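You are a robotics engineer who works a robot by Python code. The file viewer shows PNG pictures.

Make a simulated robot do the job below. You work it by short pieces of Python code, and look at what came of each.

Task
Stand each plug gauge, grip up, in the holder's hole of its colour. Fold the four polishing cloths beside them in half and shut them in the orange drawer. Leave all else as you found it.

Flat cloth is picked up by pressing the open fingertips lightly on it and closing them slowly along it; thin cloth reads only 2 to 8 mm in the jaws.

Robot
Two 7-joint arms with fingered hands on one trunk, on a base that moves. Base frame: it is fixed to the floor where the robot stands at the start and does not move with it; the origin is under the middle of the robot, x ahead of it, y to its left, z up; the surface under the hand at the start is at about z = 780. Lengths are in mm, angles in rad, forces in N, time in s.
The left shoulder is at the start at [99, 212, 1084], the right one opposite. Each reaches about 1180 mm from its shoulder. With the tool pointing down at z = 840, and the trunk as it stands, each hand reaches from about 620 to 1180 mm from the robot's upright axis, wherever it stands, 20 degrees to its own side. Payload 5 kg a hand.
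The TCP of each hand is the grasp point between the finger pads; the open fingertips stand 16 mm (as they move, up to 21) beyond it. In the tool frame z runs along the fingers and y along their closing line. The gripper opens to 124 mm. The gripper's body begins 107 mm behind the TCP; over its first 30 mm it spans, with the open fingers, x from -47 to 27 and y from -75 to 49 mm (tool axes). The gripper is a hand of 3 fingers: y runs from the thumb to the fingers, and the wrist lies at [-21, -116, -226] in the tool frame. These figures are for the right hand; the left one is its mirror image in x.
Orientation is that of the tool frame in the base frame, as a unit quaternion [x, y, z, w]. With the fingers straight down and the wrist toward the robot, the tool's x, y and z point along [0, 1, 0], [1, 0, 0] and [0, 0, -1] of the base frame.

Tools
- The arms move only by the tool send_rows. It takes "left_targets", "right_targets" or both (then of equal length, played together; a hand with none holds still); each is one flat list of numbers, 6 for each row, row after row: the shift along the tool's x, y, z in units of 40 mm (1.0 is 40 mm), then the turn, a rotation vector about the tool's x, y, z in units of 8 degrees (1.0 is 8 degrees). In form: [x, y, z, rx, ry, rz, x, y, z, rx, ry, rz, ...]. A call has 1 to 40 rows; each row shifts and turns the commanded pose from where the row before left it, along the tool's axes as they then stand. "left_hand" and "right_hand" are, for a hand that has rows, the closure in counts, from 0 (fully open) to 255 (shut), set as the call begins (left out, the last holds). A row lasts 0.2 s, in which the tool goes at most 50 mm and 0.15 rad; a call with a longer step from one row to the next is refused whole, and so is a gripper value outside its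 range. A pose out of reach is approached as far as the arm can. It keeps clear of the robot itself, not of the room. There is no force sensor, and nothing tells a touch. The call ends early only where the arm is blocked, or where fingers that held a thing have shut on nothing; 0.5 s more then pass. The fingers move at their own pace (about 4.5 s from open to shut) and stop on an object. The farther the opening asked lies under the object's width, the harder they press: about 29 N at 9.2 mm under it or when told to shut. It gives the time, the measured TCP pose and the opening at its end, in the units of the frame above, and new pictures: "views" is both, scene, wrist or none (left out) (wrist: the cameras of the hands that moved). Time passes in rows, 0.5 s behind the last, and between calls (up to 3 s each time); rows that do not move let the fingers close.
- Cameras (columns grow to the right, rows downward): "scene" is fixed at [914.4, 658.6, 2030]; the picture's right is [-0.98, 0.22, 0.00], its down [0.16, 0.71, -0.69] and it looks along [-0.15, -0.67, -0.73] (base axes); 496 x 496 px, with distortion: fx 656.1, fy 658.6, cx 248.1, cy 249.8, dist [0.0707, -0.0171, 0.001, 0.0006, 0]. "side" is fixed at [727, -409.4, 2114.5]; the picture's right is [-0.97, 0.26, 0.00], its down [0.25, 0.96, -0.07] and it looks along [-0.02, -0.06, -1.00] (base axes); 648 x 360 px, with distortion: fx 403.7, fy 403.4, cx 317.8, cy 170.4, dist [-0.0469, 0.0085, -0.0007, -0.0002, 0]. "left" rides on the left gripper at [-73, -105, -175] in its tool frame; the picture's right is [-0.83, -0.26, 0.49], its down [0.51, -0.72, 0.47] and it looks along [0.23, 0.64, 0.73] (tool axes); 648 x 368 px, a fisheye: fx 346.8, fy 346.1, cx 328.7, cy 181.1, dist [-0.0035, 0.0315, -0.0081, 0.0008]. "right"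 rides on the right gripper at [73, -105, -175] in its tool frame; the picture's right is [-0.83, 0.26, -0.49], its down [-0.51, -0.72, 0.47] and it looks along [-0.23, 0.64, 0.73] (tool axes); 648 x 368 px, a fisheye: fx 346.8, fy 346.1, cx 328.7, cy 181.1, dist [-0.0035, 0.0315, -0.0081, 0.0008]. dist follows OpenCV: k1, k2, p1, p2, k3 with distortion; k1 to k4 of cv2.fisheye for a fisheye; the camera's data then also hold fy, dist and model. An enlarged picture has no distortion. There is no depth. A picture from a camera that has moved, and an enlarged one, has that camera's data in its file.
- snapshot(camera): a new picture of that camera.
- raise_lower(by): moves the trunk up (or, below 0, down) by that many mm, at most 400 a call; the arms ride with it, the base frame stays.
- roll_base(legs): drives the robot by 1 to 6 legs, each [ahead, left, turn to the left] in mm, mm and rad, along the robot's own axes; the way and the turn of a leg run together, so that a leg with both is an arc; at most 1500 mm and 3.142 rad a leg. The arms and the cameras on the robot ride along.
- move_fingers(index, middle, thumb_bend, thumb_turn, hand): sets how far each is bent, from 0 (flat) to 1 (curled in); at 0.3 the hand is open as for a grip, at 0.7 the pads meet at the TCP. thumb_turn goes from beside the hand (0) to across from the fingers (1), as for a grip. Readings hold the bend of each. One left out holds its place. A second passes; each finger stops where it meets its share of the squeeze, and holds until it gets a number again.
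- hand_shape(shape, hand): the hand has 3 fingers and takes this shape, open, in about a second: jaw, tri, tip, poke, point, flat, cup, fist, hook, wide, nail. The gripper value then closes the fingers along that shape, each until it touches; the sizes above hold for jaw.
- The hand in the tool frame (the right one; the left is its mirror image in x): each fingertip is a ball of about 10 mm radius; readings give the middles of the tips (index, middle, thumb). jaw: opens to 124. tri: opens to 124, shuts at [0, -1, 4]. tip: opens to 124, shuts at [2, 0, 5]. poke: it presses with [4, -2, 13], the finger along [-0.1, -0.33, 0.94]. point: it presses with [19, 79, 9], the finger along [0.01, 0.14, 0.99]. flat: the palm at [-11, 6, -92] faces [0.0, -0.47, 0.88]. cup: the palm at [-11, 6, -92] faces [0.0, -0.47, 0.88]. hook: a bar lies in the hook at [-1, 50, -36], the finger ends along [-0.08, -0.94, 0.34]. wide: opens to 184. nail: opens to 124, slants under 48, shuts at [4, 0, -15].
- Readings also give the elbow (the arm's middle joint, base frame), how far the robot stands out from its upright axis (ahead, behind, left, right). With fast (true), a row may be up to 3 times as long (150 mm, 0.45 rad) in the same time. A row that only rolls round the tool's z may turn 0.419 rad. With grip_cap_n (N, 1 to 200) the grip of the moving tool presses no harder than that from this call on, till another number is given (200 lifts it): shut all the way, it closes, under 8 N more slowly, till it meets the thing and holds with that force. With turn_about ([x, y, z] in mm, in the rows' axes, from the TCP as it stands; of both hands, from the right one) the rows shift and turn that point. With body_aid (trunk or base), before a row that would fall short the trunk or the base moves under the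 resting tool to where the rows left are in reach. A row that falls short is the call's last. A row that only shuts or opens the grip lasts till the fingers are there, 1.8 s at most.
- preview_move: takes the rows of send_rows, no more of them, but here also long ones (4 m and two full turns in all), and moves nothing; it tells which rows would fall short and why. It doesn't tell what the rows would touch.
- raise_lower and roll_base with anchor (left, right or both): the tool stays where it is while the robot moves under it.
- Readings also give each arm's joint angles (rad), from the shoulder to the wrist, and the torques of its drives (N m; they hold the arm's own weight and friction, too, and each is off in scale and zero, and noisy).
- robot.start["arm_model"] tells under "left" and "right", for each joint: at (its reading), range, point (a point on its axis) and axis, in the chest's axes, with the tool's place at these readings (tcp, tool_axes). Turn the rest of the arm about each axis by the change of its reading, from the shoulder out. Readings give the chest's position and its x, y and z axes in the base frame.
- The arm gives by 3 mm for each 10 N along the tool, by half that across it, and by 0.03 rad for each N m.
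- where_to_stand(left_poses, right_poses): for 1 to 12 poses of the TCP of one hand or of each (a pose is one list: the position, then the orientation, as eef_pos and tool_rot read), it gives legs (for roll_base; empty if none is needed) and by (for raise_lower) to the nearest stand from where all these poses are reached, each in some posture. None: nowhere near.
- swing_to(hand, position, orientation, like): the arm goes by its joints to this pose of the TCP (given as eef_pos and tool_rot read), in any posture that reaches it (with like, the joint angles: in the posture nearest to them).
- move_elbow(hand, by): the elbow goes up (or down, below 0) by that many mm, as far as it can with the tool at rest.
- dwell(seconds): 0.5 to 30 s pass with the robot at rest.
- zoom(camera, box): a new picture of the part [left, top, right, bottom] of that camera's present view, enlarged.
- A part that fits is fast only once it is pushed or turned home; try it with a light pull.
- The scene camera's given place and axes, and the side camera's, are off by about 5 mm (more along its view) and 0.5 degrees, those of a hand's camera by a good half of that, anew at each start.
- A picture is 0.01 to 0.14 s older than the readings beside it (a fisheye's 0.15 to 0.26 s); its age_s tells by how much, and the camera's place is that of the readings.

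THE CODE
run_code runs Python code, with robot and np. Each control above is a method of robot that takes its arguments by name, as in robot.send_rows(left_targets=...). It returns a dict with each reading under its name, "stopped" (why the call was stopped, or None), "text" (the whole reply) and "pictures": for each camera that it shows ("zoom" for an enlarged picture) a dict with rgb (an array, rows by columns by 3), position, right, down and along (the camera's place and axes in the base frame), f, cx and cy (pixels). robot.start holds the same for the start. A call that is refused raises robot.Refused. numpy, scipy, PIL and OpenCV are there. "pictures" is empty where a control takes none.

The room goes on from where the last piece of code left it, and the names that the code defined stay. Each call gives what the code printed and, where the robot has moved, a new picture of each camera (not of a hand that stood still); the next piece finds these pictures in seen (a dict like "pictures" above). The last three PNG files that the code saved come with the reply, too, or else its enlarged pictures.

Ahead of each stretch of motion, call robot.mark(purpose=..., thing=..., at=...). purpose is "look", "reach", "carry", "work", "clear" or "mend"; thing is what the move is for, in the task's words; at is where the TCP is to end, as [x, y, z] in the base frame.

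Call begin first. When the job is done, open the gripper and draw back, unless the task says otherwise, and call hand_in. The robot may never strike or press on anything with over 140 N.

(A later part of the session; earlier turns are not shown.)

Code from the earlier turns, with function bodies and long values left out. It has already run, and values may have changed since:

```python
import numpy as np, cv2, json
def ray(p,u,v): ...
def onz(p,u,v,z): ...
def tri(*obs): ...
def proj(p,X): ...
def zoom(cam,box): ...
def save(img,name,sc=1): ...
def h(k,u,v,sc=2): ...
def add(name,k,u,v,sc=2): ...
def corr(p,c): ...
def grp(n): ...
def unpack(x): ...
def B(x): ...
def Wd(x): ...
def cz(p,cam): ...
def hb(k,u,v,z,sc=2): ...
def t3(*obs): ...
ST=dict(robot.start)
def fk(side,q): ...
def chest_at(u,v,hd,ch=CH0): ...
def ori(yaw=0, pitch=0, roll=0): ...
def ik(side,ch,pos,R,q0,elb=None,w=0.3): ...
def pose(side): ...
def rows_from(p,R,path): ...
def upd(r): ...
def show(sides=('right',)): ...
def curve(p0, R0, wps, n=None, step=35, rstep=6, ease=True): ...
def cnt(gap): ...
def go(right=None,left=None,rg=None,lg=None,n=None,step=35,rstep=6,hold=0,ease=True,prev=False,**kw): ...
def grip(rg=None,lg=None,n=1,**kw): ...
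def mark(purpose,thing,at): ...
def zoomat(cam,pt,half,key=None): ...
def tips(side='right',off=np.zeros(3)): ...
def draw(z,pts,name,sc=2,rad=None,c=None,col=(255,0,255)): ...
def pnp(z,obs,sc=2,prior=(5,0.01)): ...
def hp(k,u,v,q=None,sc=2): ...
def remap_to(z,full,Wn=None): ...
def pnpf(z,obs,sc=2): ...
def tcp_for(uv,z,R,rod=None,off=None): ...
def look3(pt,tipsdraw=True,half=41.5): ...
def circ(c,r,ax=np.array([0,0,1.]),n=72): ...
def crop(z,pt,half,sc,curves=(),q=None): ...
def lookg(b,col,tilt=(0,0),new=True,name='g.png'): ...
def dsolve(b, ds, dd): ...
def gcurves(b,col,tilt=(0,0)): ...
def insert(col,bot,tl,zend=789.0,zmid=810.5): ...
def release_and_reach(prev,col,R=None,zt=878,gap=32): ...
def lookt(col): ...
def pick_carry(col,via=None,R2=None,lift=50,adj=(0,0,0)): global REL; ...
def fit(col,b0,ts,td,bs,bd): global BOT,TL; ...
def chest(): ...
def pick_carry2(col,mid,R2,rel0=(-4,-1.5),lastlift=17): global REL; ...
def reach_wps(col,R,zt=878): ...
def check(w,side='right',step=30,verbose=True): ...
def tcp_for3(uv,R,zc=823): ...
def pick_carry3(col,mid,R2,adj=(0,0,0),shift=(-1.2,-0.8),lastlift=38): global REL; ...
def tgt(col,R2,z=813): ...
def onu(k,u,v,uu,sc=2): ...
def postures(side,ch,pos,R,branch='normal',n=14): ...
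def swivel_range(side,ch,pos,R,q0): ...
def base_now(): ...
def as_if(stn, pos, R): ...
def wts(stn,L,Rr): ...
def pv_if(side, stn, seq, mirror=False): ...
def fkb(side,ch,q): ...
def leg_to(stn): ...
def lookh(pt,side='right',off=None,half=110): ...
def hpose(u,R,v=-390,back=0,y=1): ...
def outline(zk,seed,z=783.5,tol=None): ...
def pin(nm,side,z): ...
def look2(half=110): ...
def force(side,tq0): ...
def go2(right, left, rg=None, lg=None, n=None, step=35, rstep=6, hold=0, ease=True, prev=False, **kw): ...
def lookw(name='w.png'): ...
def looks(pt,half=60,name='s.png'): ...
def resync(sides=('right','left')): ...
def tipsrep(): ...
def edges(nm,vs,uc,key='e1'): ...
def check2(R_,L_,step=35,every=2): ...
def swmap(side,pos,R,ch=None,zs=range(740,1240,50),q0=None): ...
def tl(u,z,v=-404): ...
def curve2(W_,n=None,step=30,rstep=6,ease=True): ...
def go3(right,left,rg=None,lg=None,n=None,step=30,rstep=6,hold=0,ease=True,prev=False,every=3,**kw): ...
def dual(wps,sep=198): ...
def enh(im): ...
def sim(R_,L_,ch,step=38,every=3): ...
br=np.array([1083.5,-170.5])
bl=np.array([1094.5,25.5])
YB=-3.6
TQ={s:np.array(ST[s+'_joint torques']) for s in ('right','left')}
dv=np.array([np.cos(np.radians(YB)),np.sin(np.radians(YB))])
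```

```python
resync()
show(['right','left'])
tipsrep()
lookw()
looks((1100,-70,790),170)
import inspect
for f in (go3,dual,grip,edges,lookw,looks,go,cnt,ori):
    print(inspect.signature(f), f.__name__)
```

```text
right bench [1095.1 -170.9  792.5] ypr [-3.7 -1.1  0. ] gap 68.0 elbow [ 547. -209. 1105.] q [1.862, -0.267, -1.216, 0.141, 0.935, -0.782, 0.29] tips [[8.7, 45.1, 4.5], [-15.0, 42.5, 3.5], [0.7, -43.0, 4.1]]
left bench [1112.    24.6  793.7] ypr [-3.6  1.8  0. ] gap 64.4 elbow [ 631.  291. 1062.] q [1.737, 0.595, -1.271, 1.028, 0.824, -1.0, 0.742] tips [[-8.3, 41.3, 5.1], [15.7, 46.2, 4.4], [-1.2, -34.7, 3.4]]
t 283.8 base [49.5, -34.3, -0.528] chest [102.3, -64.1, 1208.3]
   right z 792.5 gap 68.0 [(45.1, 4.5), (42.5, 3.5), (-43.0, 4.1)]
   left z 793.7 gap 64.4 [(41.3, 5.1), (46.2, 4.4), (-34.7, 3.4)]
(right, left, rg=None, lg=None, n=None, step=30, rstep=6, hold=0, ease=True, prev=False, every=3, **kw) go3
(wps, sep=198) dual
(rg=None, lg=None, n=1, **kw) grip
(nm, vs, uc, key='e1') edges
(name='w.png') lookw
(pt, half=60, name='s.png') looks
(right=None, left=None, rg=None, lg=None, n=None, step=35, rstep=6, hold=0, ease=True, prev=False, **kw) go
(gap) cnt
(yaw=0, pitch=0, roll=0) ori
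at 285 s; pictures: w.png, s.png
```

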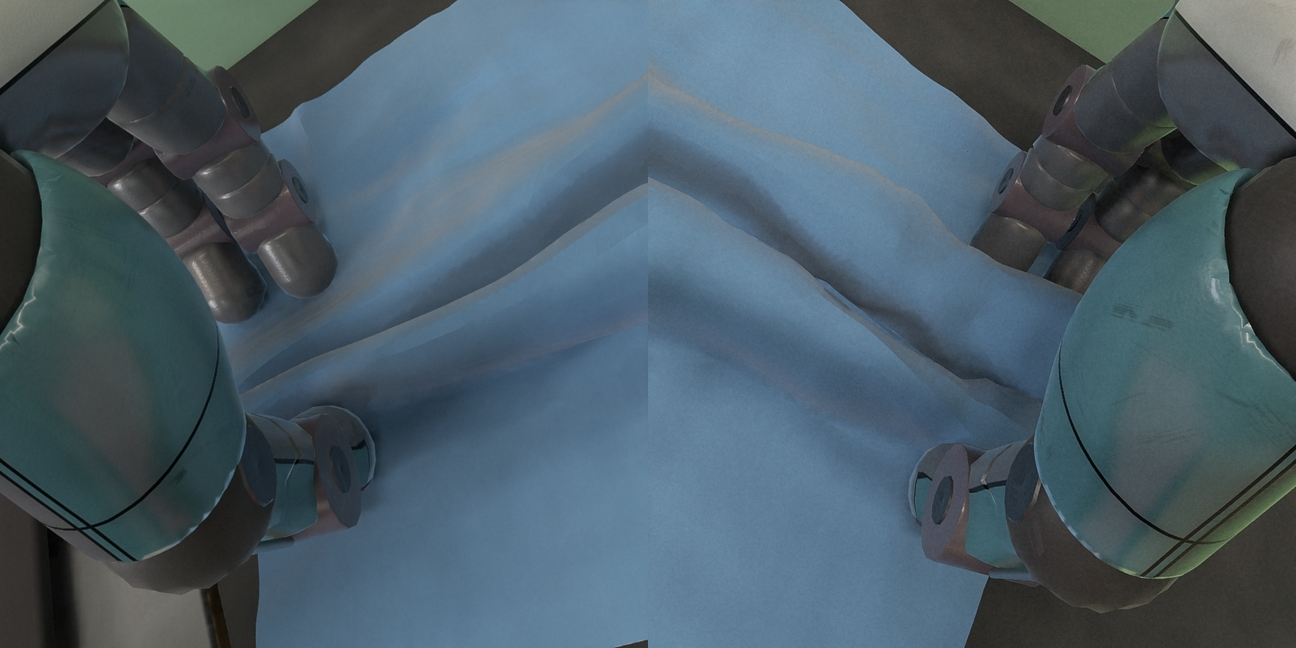

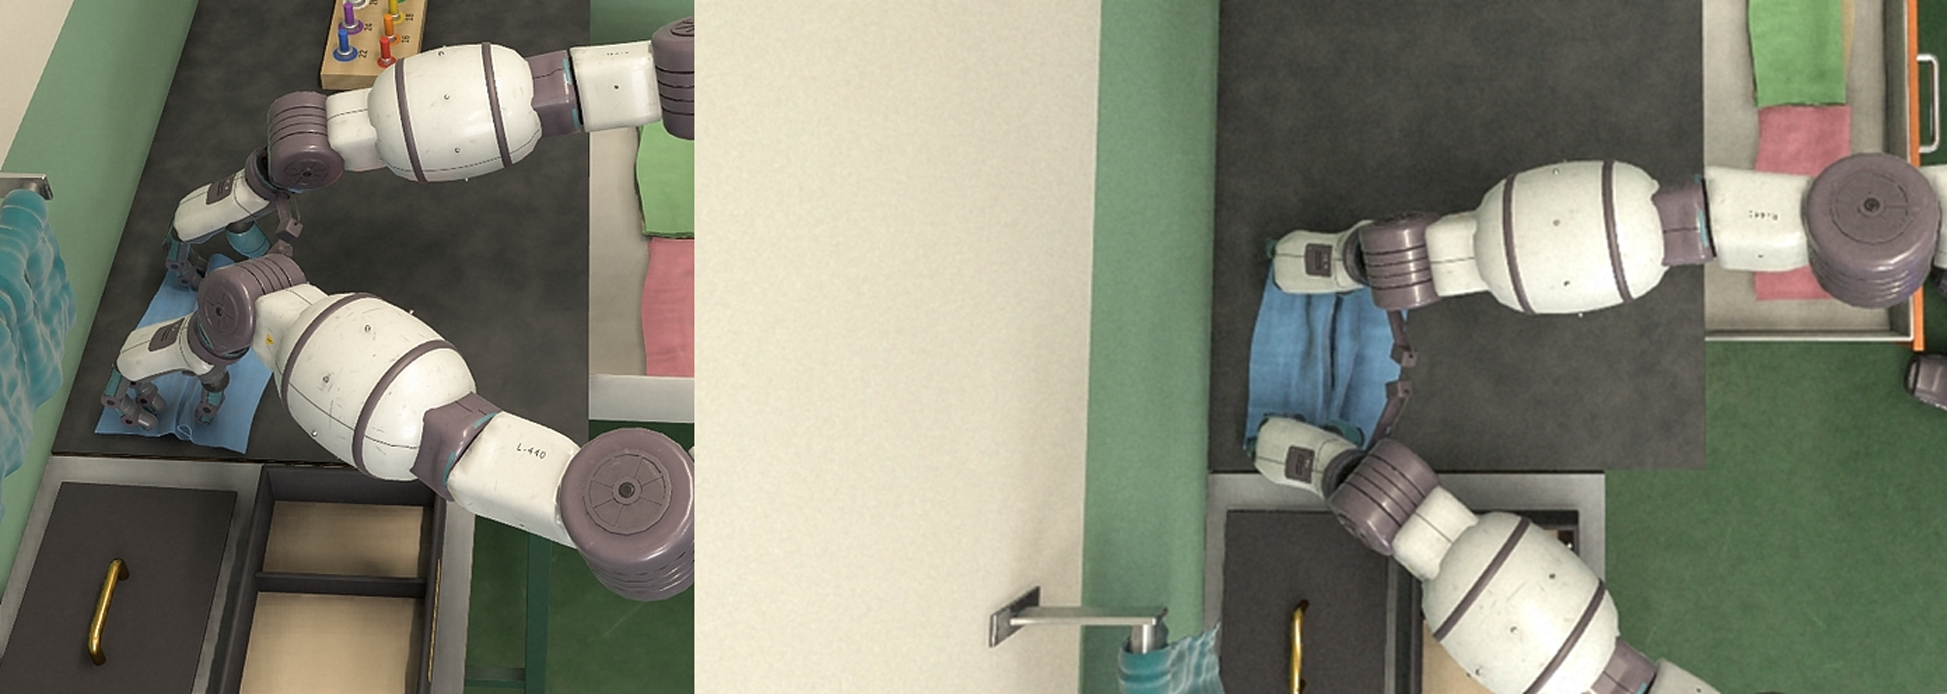

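```python
mark('mend','blue polishing cloth',(1094,-171,791))
R=[(np.array([1093.5,-171,790.3]),ori(YB,-0.4,-1))]
L=[(np.array([1119,24.3,791.9]),ori(YB,0.2,1.8))]
r=go3(R,L,rg=0,lg=cnt(86),n=8,hold=3)
show(['right','left']); tipsrep()
lookw(); looks((1100,-70,790),170)
```

```text
right meas-cmd [2.7 0.2 1.2]
left meas-cmd [-0.4 -0.9  1.3]
right bench [1096.2 -170.8  791.5] ypr [-3.6 -0.8  0.4] gap 121.7 elbow [ 546. -215. 1102.] q [1.862, -0.25, -1.304, 0.173, 1.005, -0.775, 0.316] tips [[7.3, 71.0, 3.8], [-15.7, 71.4, 5.3], [0.4, -73.2, 2.1]]
left bench [1118.6   23.4  793.2] ypr [-3.6  1.7  0.5] gap 72.9 elbow [ 633.  284. 1062.] q [1.74, 0.579, -1.267, 0.995, 0.826, -0.986, 0.728] tips [[-8.1, 44.5, 4.7], [16.2, 45.2, 4.9], [-0.1, -50.9, 3.1]]
t 291.7 base [49.5, -34.2, -0.526] chest [101.8, -63.7, 1208.2]
   right z 791.5 gap 121.7 [(71.0, 3.8), (71.4, 5.3), (-73.2, 2.1)]
   left z 793.2 gap 72.9 [(44.5, 4.7), (45.2, 4.9), (-50.9, 3.1)]
at 292 s; pictures: scene, right, left, side, w.png, s.png
```

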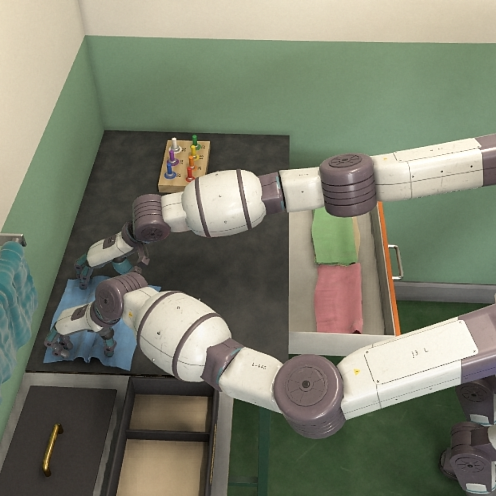

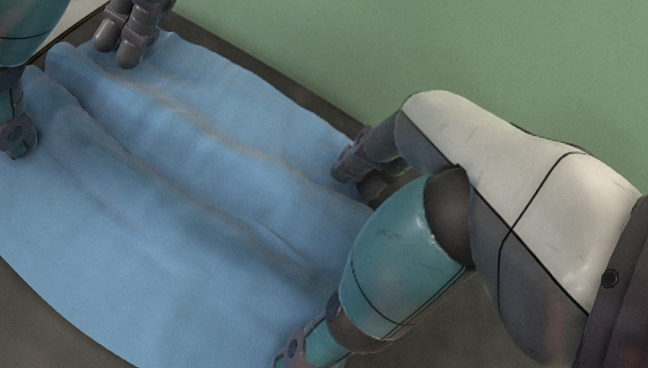

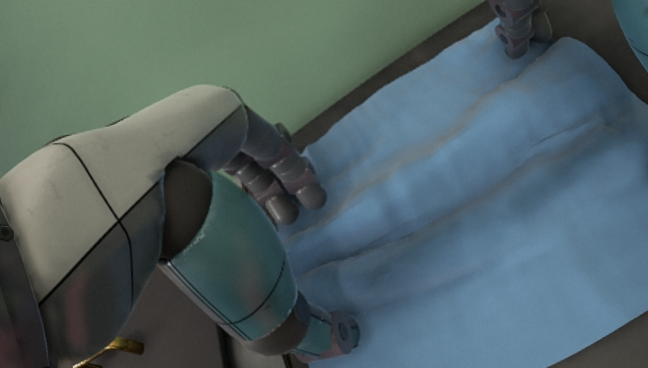

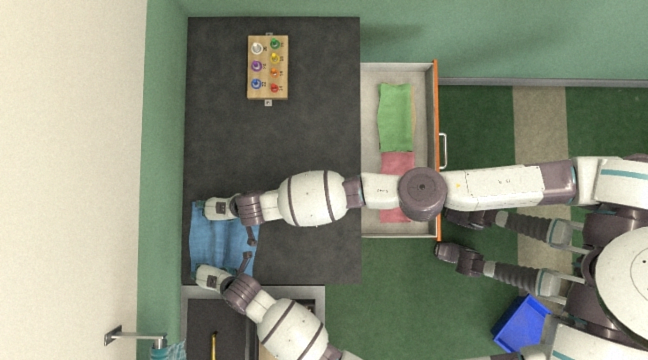

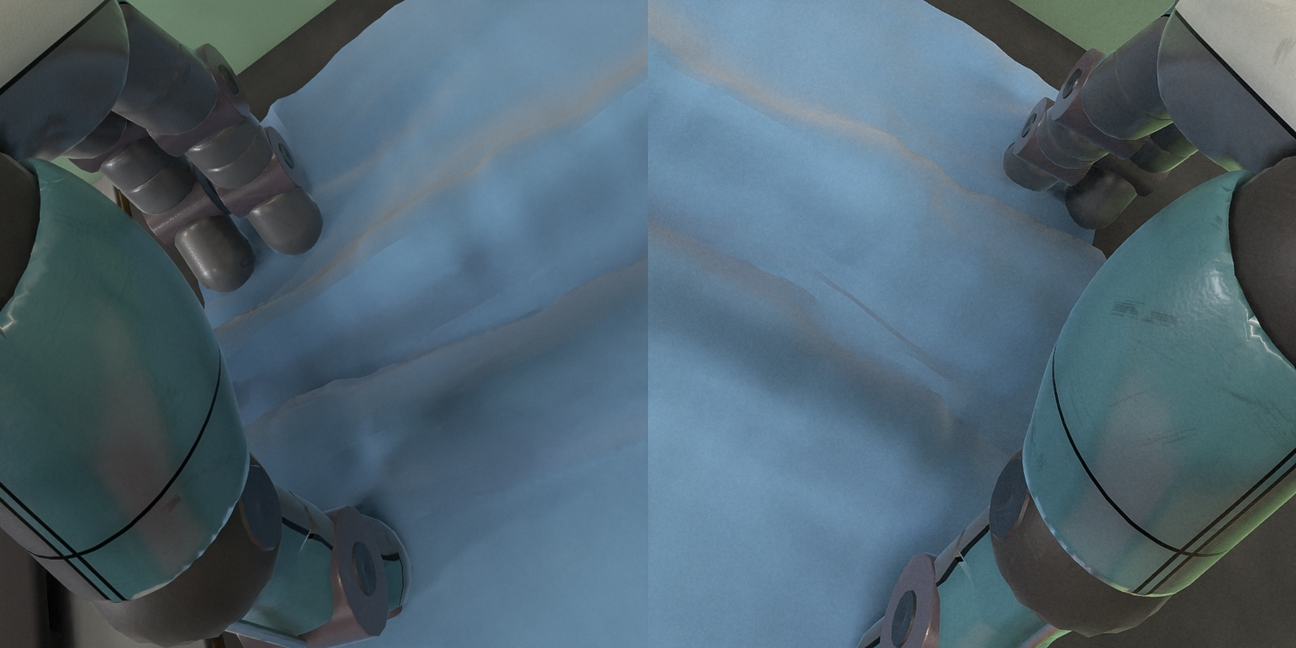

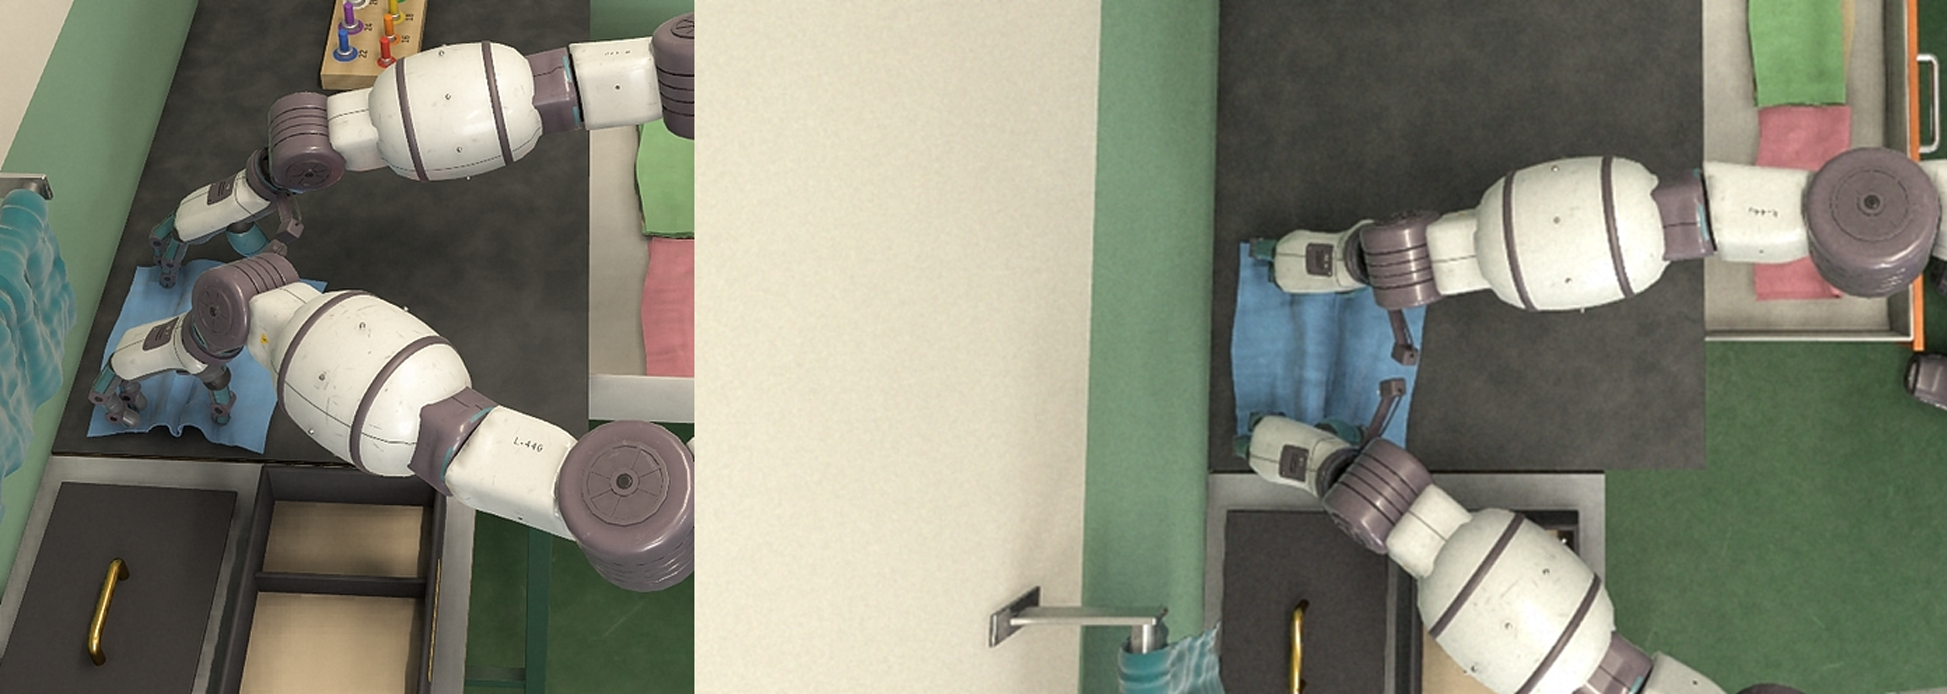

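```python
from PIL import Image
a=robot.zoom(camera='scene',box=[35,300,145,380])['pictures']['zoom']['rgb']
b=robot.zoom(camera='right',box=[0,0,220,160])['pictures']['zoom']['rgb']
c=robot.zoom(camera='left',box=[428,0,648,160])['pictures']['zoom']['rgb']
def hcat(ims,H=560):
    o=[np.array(Image.fromarray(i).resize((int(i.shape[1]*H/i.shape[0]),H))) for i in ims]
    return Image.fromarray(np.hstack(o))
hcat([a,b,c]).save('z.png')
```

```text
at 292 s; pictures: z.png
```

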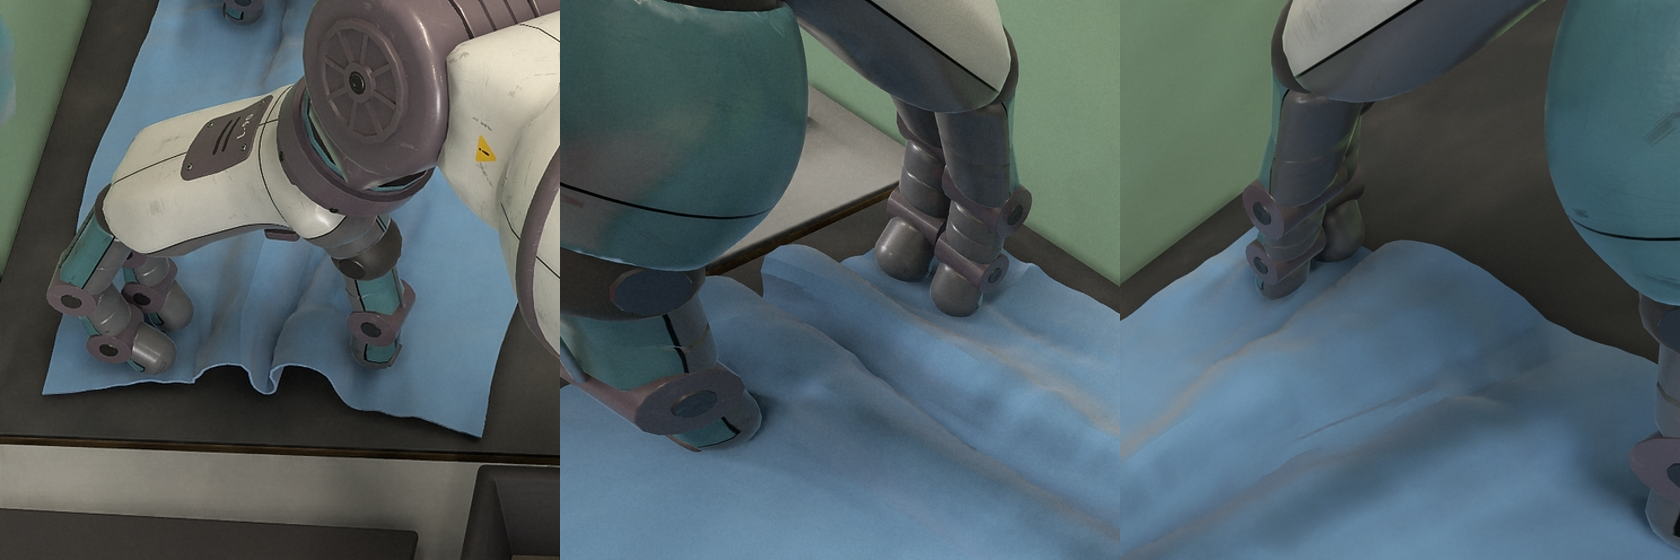

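```python
mark('mend','blue polishing cloth',(1101,23,792))
R=[(np.array([1093.5,-171,790.4]),ori(YB,-0.2,-1))]
L=[(np.array([1100,23.3,792.3]),ori(YB,0.6,1.8))]
r=go3(R,L,rg=0,lg=cnt(108),n=6,hold=2)
show(['right','left']); tipsrep()
def ends():
    a=robot.zoom(camera='scene',box=[35,300,145,380])['pictures']['zoom']['rgb']
    b=robot.zoom(camera='right',box=[0,0,400,290])['pictures']['zoom']['rgb']
    c=robot.zoom(camera='left',box=[248,0,648,290])['pictures']['zoom']['rgb']
    hcat([a,b,c],480).save('z.png')
ends()
```

```text
right meas-cmd [ 2.3 -0.   1. ]
left meas-cmd [-1.  -0.6  1.8]
right bench [1095.8 -171.   791.4] ypr [-3.7 -0.8  0.4] gap 115.2 elbow [ 547. -220. 1100.] q [1.861, -0.239, -1.316, 0.195, 1.005, -0.782, 0.332] tips [[7.3, 71.0, 3.8], [-14.1, 72.3, 4.2], [-0.1, -72.3, 1.6]]
left bench [1099.    22.7  794.1] ypr [-3.5  1.7  0.1] gap 102.3 elbow [ 627.  302. 1059.] q [1.726, 0.618, -1.265, 1.086, 0.806, -1.021, 0.773] tips [[-8.0, 52.3, 6.3], [14.8, 60.4, 4.9], [0.6, -50.6, 4.3]]
t 293.7 base [49.5, -34.2, -0.526] chest [101.3, -64.2, 1208.0]
   right z 791.4 gap 115.2 [(71.0, 3.8), (72.3, 4.2), (-72.3, 1.6)]
   left z 794.1 gap 102.3 [(52.3, 6.3), (60.4, 4.9), (-50.6, 4.3)]
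at 295 s; pictures: scene, right, left, side, z.png
```

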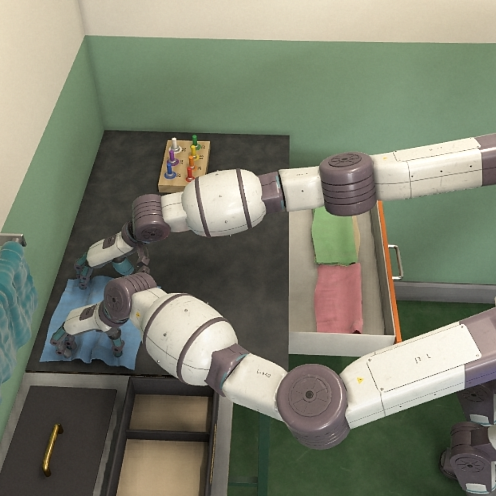

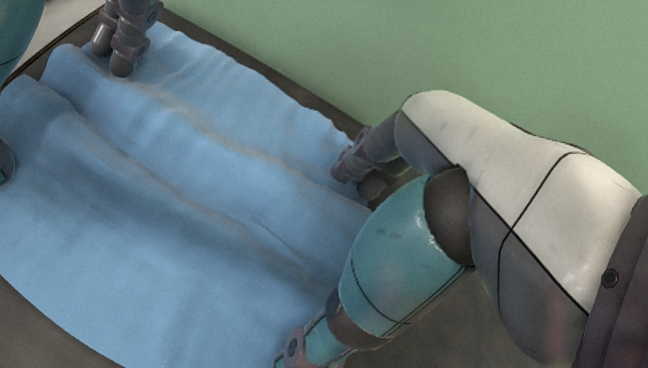

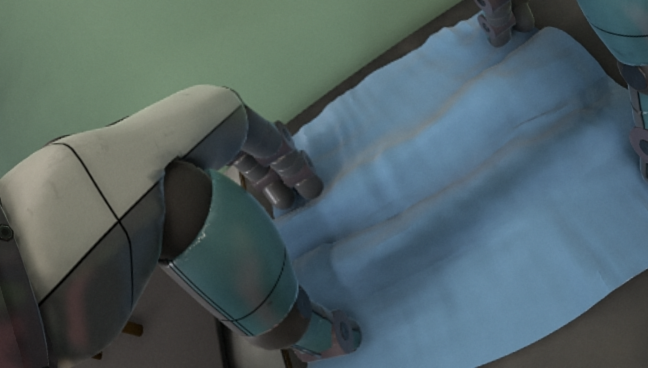

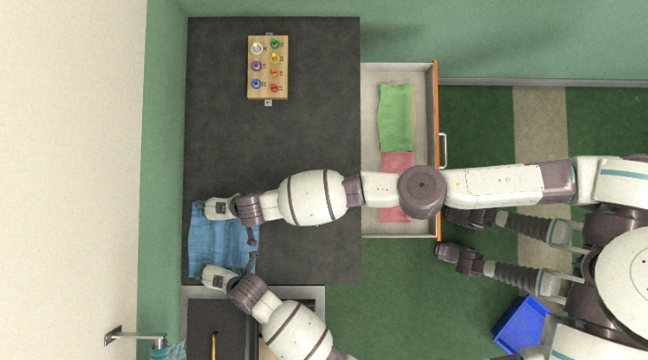

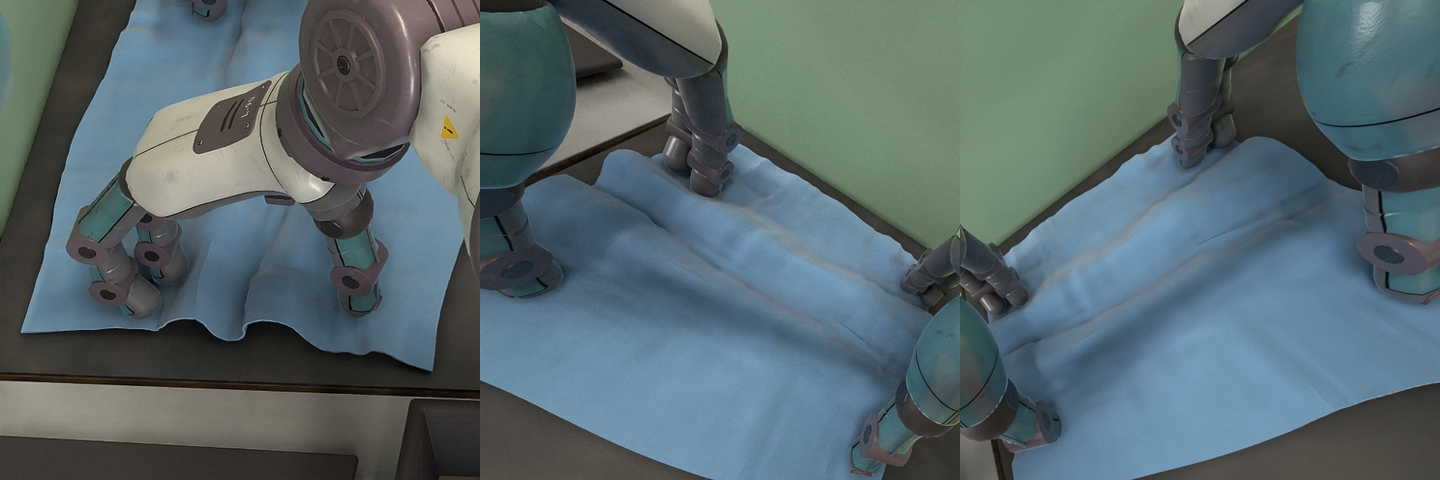

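```python
edges('side',[-190,-120,-60,0,50],1095)
```

```text
Traceback (most recent call last):
  File "code146", line 1, in <module>
    edges('side',[-190,-120,-60,0,50],1095)
    ~~~~~^^^^^^^^^^^^^^^^^^^^^^^^^^^^^^^^^^
  File "code80", line 14, in edges
    mk={'pink':((H_>165)|(H_<6))&(S_>55)&(V_>110),'yellow':(H_>15)&(H_<32)&(S_>50)&(V_>130),'blue':(H_>95)&(H_<112)&(S_>60)&(V_>110),'green':(H_>40)&(H_<62)&(S_>70)&(V_>110)}[nm]
       ~~~~~~~~~~~~~~~~~~~~~~~~~~~~~~~~~~~~~~~~~~~~~~~~~~~~~~~~~~~~~~~~~~~~~~~~~~~~~~~~~~~~~~~~~~~~~~~~~~~~~~~~~~~~~~~~~~~~~~~~~~~~~~~~~~~~~~~~~~~~~~~~~~~~~~~~~~~~~~~~~~~~~~~^^^^
KeyError: 'side'
at 297 s; pictures: 662_zoom.png
```

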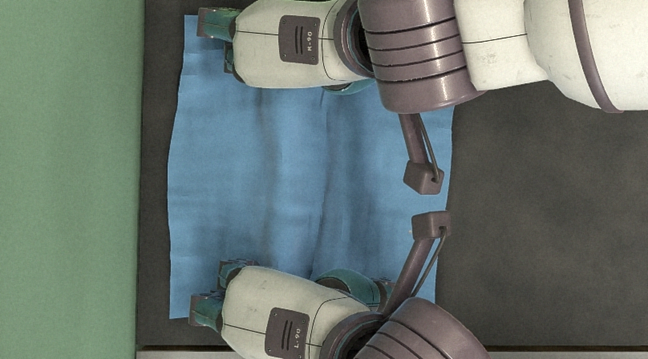

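```python
edges('blue',[-190,-120,-90,-60,0,50],1095)
```

```text
v, near, far, mid
[[-190.  1203.5 1213.  1208.2]
 [-120.   992.  1218.  1105. ]
 [ -90.   993.5 1223.  1108.2]
 [ -60.   995.  1224.  1109.5]
 [   0.  1008.5 1221.  1114.8]]
at 299 s; pictures: e.png
```

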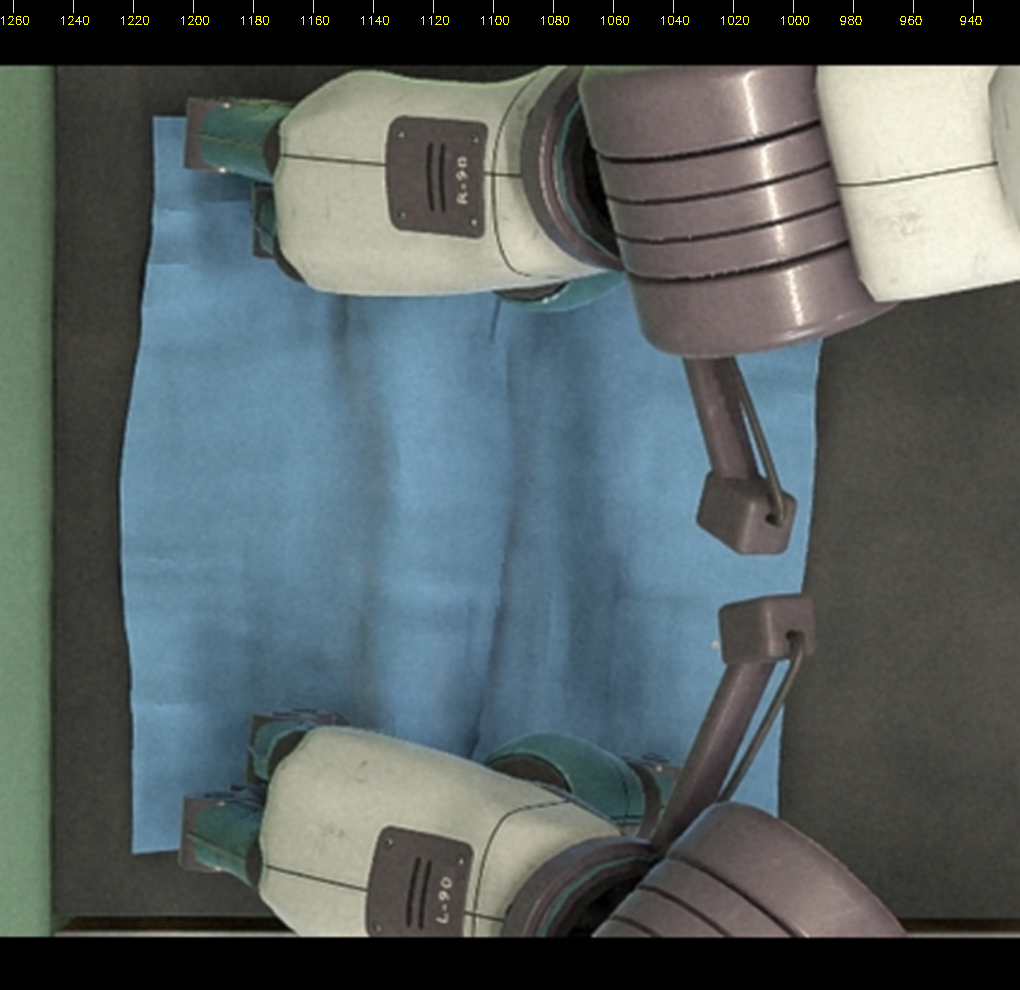

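```python
def bythumb(tp,R,tip):
    # R: orientation as from ori(); need it in bench axes
    return tp,R,tip
import inspect
R0=ori(YB,0,0); print(type(R0)); print(np.round(R0 if isinstance(R0,np.ndarray) else R0.as_matrix(),2))
print(pose('right'))
```

```text
<class 'numpy.ndarray'>
[[ 0.3  0.9  0. ]
 [ 0.9 -0.3  0. ]
 [ 0.   0.  -1. ]]
(array([1014.2, -448.8,  791.4]), array([[ 0.3,  0.9,  0. ],
       [ 0.9, -0.3, -0. ],
       [-0. ,  0. , -1. ]]))
at 299 s; pictures: none, as the robot has not moved
```

```python
def off(R,tip):
    o=np.array([0.,0,0]); return np.array(B(Wd(o)+R@np.array(tip,float)))-o
def wt(tp,R,tip): return (np.array(tp,float)-off(R,tip),R)
tr=(0,-72.3,1.8); tl=(0.3,-63,2.8)
print(np.round(B(pose('right')[0]+pose('right')[1]@np.array(tr)),1), np.round(B(pose('left')[0]+pose('left')[1]@np.array(tl)),1))
R=[wt((1021,-166.5,785.5),ori(YB,5,-1),tr),wt((1005,-167,785.5),ori(-3,11,-1),tr),wt((925,-173,785.5),ori(0,12,-1),tr)]
L=[wt((1036,26,788.2),ori(YB,5,1.8),tl),wt((1018,26,788.0),ori(-3,11,1.8),tl),wt((926,20,788.0),ori(0,12,1.8),tl)]
print([np.round(p,1) for p,_ in R],[np.round(p,1) for p,_ in L])
go3(R,L,n=14,prev=True)
```

```text
[1023.7 -166.4  789.1] [1036.1   27.   791.2]
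[array([1092.7, -170.9,  793.6]), array([1075.5, -170.4,  801.1]), array([ 995.3, -172.7,  802.3])] [array([1098.4,   21.5,  796.5]), array([1079.2,   22. ,  802.8]), array([987. ,  19.2, 803.8])]
14 every row is in reach
r 0 [1093. -171.  791.] [ 1.85 -0.18 -1.34  0.33  0.97 -0.81  0.42] 0.0 [ 543. -250. 1091.]
r 3 [1090. -171.  796.] [ 1.81 -0.03 -1.41  0.64  0.8  -0.8   0.67] 0.0 [ 532. -319. 1071.]
r 6 [1063. -170.  802.] [ 1.79  0.11 -1.43  0.93  0.65 -0.83  0.85] 0.0 [ 513. -381. 1056.]
r 9 [1031. -171.  802.] [ 1.77  0.19 -1.44  1.1   0.6  -0.87  0.91] 0.0 [ 497. -418. 1049.]
r 12 [1000. -172.  802.] [ 1.75  0.26 -1.44  1.23  0.57 -0.91  0.96] 0.0 [ 482. -447. 1043.]
r 13 [ 995. -173.  802.] [ 1.75  0.27 -1.44  1.25  0.56 -0.91  0.96] 0.0 [ 479. -451. 1042.]
l 0 [1100.   23.  793.] [ 1.72  0.62 -1.27  1.1   0.78 -1.01  0.79] 0.0 [ 624.  305. 1058.]
l 3 [1095.   22.  799.] [ 1.69  0.67 -1.27  1.2   0.66 -0.97  0.91] 0.0 [ 615.  326. 1052.]
l 6 [1065.   22.  803.] [ 1.65  0.73 -1.26  1.38  0.52 -1.01  1.06] 0.0 [ 598.  357. 1044.]
l 9 [1028.   21.  804.] [ 1.62  0.78 -1.26  1.51  0.47 -1.08  1.14] 0.0 [ 586.  378. 1040.]
l 12 [993.  20. 804.] [ 1.59  0.82 -1.26  1.62  0.43 -1.15  1.21] 0.0 [ 576.  394. 1037.]
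l 13 [987.  19. 804.] [ 1.59  0.82 -1.26  1.64  0.42 -1.16  1.22] 0.0 [ 574.  397. 1037.]
at 301 s; pictures: scene, side
```

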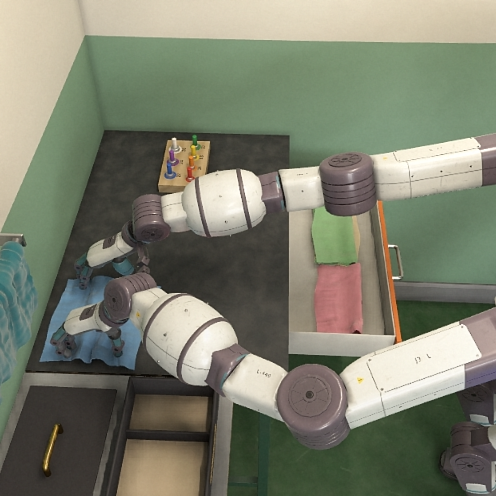

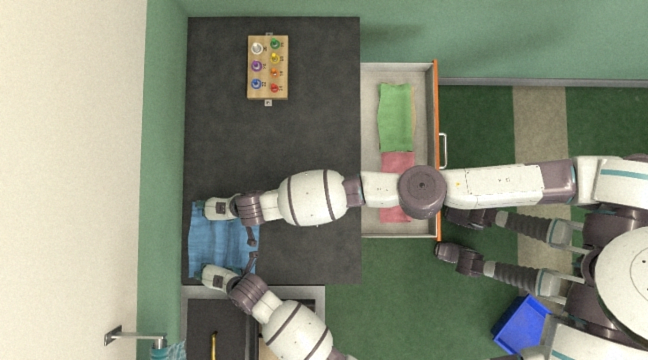

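```python
mark('mend','blue polishing cloth',(995,-173,802))
r=go3(R,L,n=14)
show(['right','left']); tipsrep()
edges('blue',[-190,-120,-90,-60,0,40],1010)
lookw()
```

```text
right meas-cmd [2.  0.1 2.3]
left meas-cmd [2.3 0.4 1.3]
right bench [ 997.4 -172.6  804.6] ypr [ 0.1 -0.7 11.5] gap 117.9 elbow [ 483. -451. 1045.] q [1.759, 0.267, -1.443, 1.25, 0.581, -0.915, 0.956] tips [[7.3, 71.0, 3.8], [-16.4, 72.0, 4.5], [0.4, -74.0, 0.6]]
left bench [989.3  19.6 805.1] ypr [-0.2  1.9 11.5] gap 104.8 elbow [ 578.  396. 1039.] q [1.6, 0.822, -1.271, 1.632, 0.44, -1.159, 1.216] tips [[-7.4, 63.5, 5.3], [15.1, 64.0, 5.0], [-1.0, -65.1, 2.7]]
t 304.8 base [49.5, -34.2, -0.526] chest [102.9, -64.0, 1207.2]
   right z 804.6 gap 117.9 [(71.0, 3.8), (72.0, 4.5), (-74.0, 0.6)]
   left z 805.1 gap 104.8 [(63.5, 5.3), (64.0, 5.0), (-65.1, 2.7)]
v, near, far, mid
[[-190.  1092.5 1133.  1112.8]
 [-120.   895.  1134.  1014.5]
 [ -90.   891.5 1137.  1014.2]
 [ -60.   890.5 1138.  1014.2]
 [   0.   888.5 1130.5 1009.5]
 [  40.  1084.  1127.5 1105.8]]
at 305 s; pictures: scene, right, left, side, e.png, w.png
```

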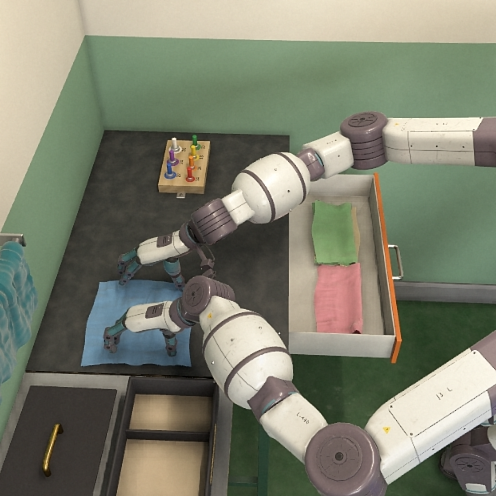

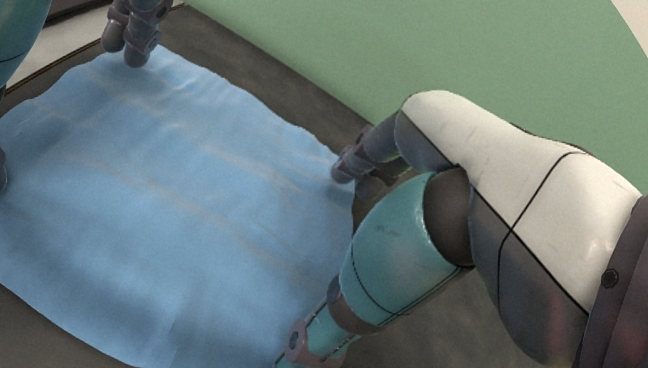

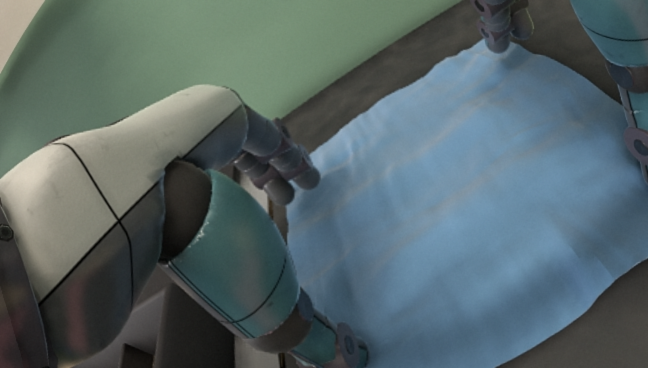

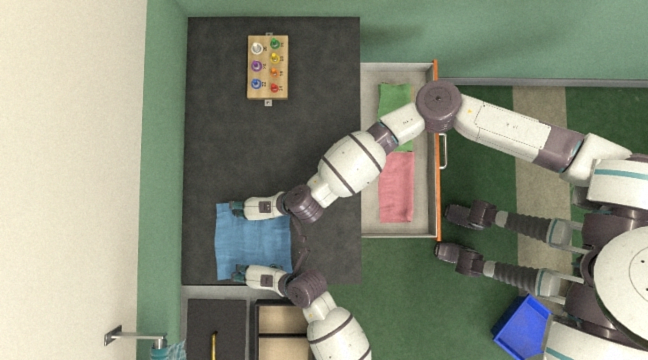

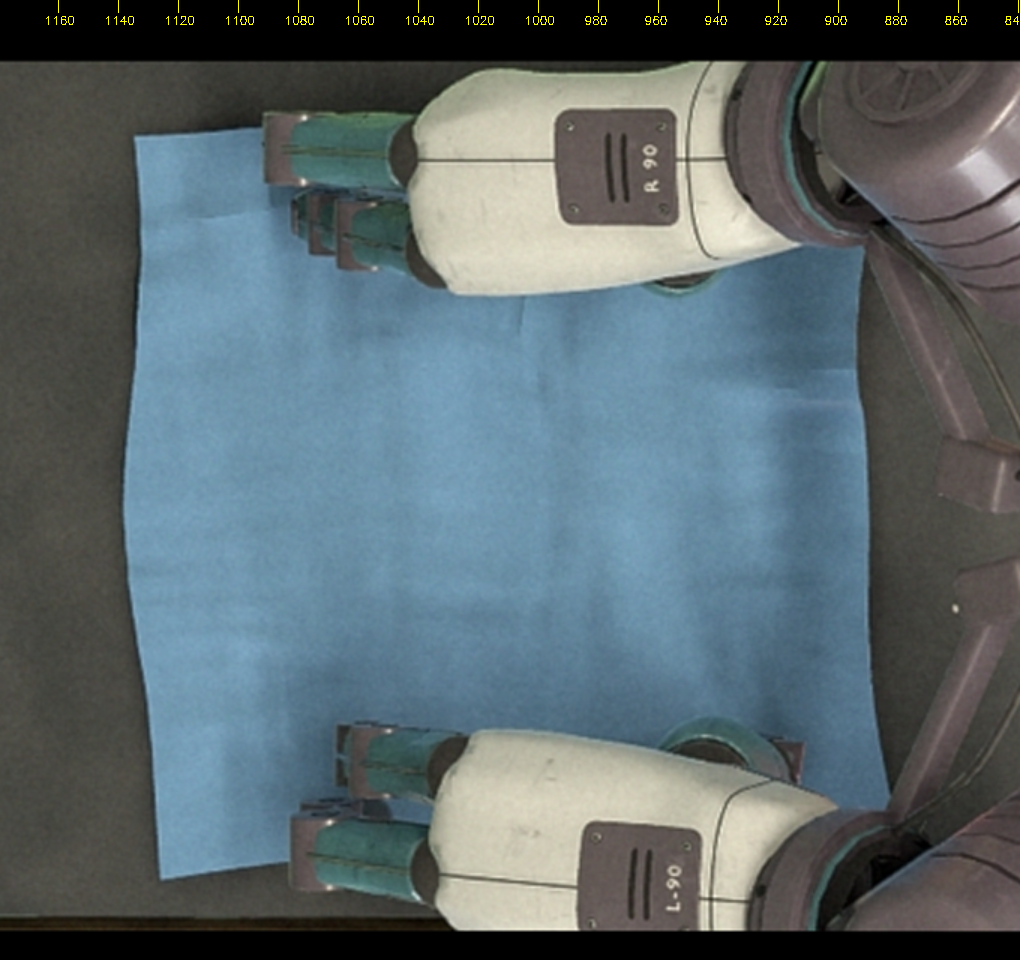

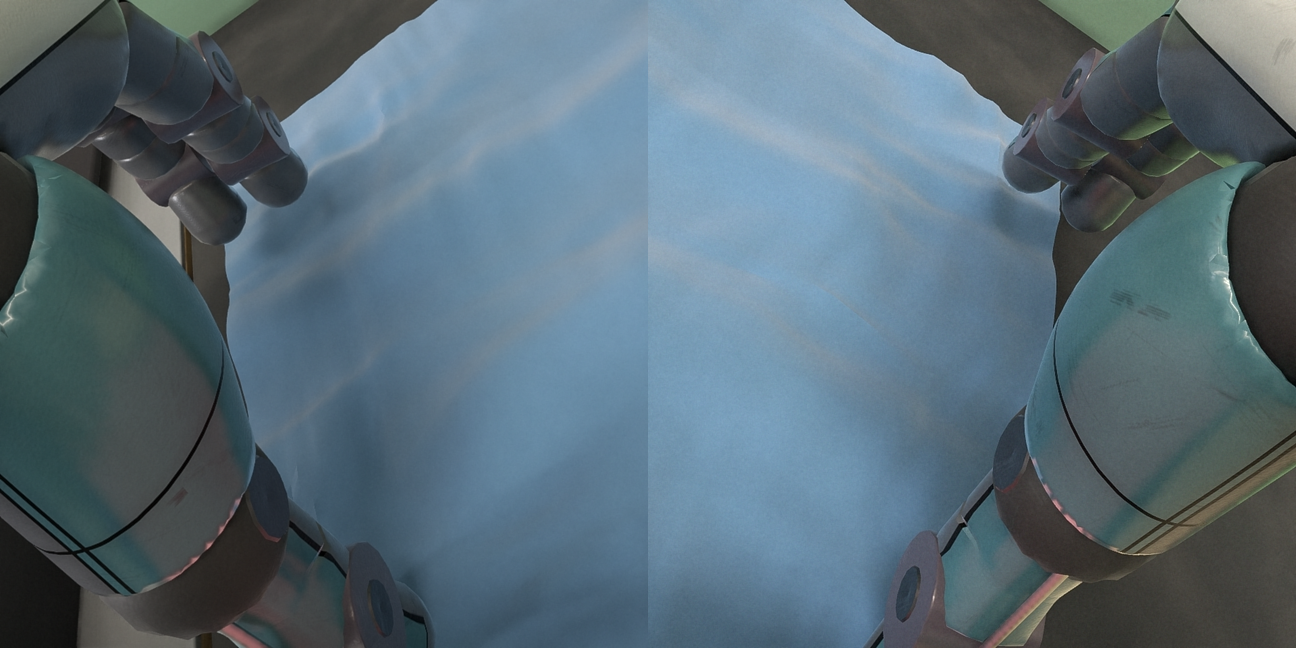

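```python
p=robot.zoom(camera='scene',box=[70,270,200,400])['pictures']['zoom']
Image.fromarray(p['rgb']).resize((992,992),Image.LANCZOS).save('z.png')
def bp(p,x,y,z,sc=2):
    d=np.array(p['along'])+np.array(p['right'])*(x/sc-p['cx'])/p['f']+np.array(p['down'])*(y/sc-p['cy'])/p['f']
    o=np.array(p['position']); return np.round(B(o+d*(z-o[2])/d[2]),1)
PZ=p; print(p['rgb'].shape)
```

```text
(496, 496, 3)
at 305 s; pictures: z.png
```

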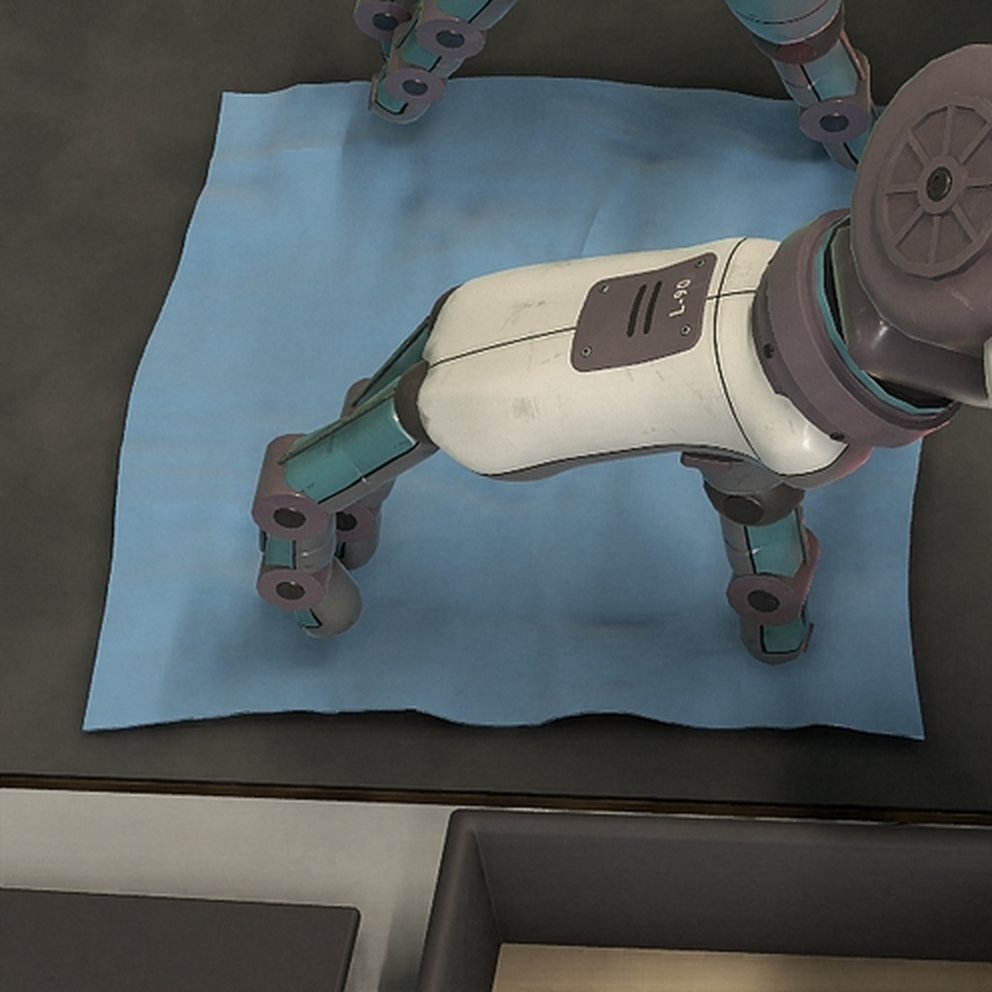

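```python
for nm,(x,y) in dict(farL=(83,730),nearL=(923,739),farR=(222,93),crestF=(400,711),valley=(505,726),crestN=(612,714),footN=(720,727),crestFR=(500,77),nearRish=(880,105)).items():
    print(nm,bp(PZ,x,y,781))
# side camera corners
zz=robot.zoom(camera='side',box=[200,190,320,300])['pictures']['zoom']
Image.fromarray(zz['rgb']).resize((zz['rgb'].shape[1]*2,zz['rgb'].shape[0]*2),Image.LANCZOS).save('z2.png')
PS=zz
```

```text
farL [1122.3   68.1  781. ]
nearL [876.3  60.4 781. ]
farR [1130.3 -176.7  781. ]
crestF [1030.7   57.5  781. ]
valley [999.1  61.3 781. ]
crestN [968.4  55.8 781. ]
footN [936.1  58.9 781. ]
crestFR [1040.9 -187.5  781. ]
nearRish [ 915.4 -181.   781. ]
at 305 s; pictures: z2.png
```

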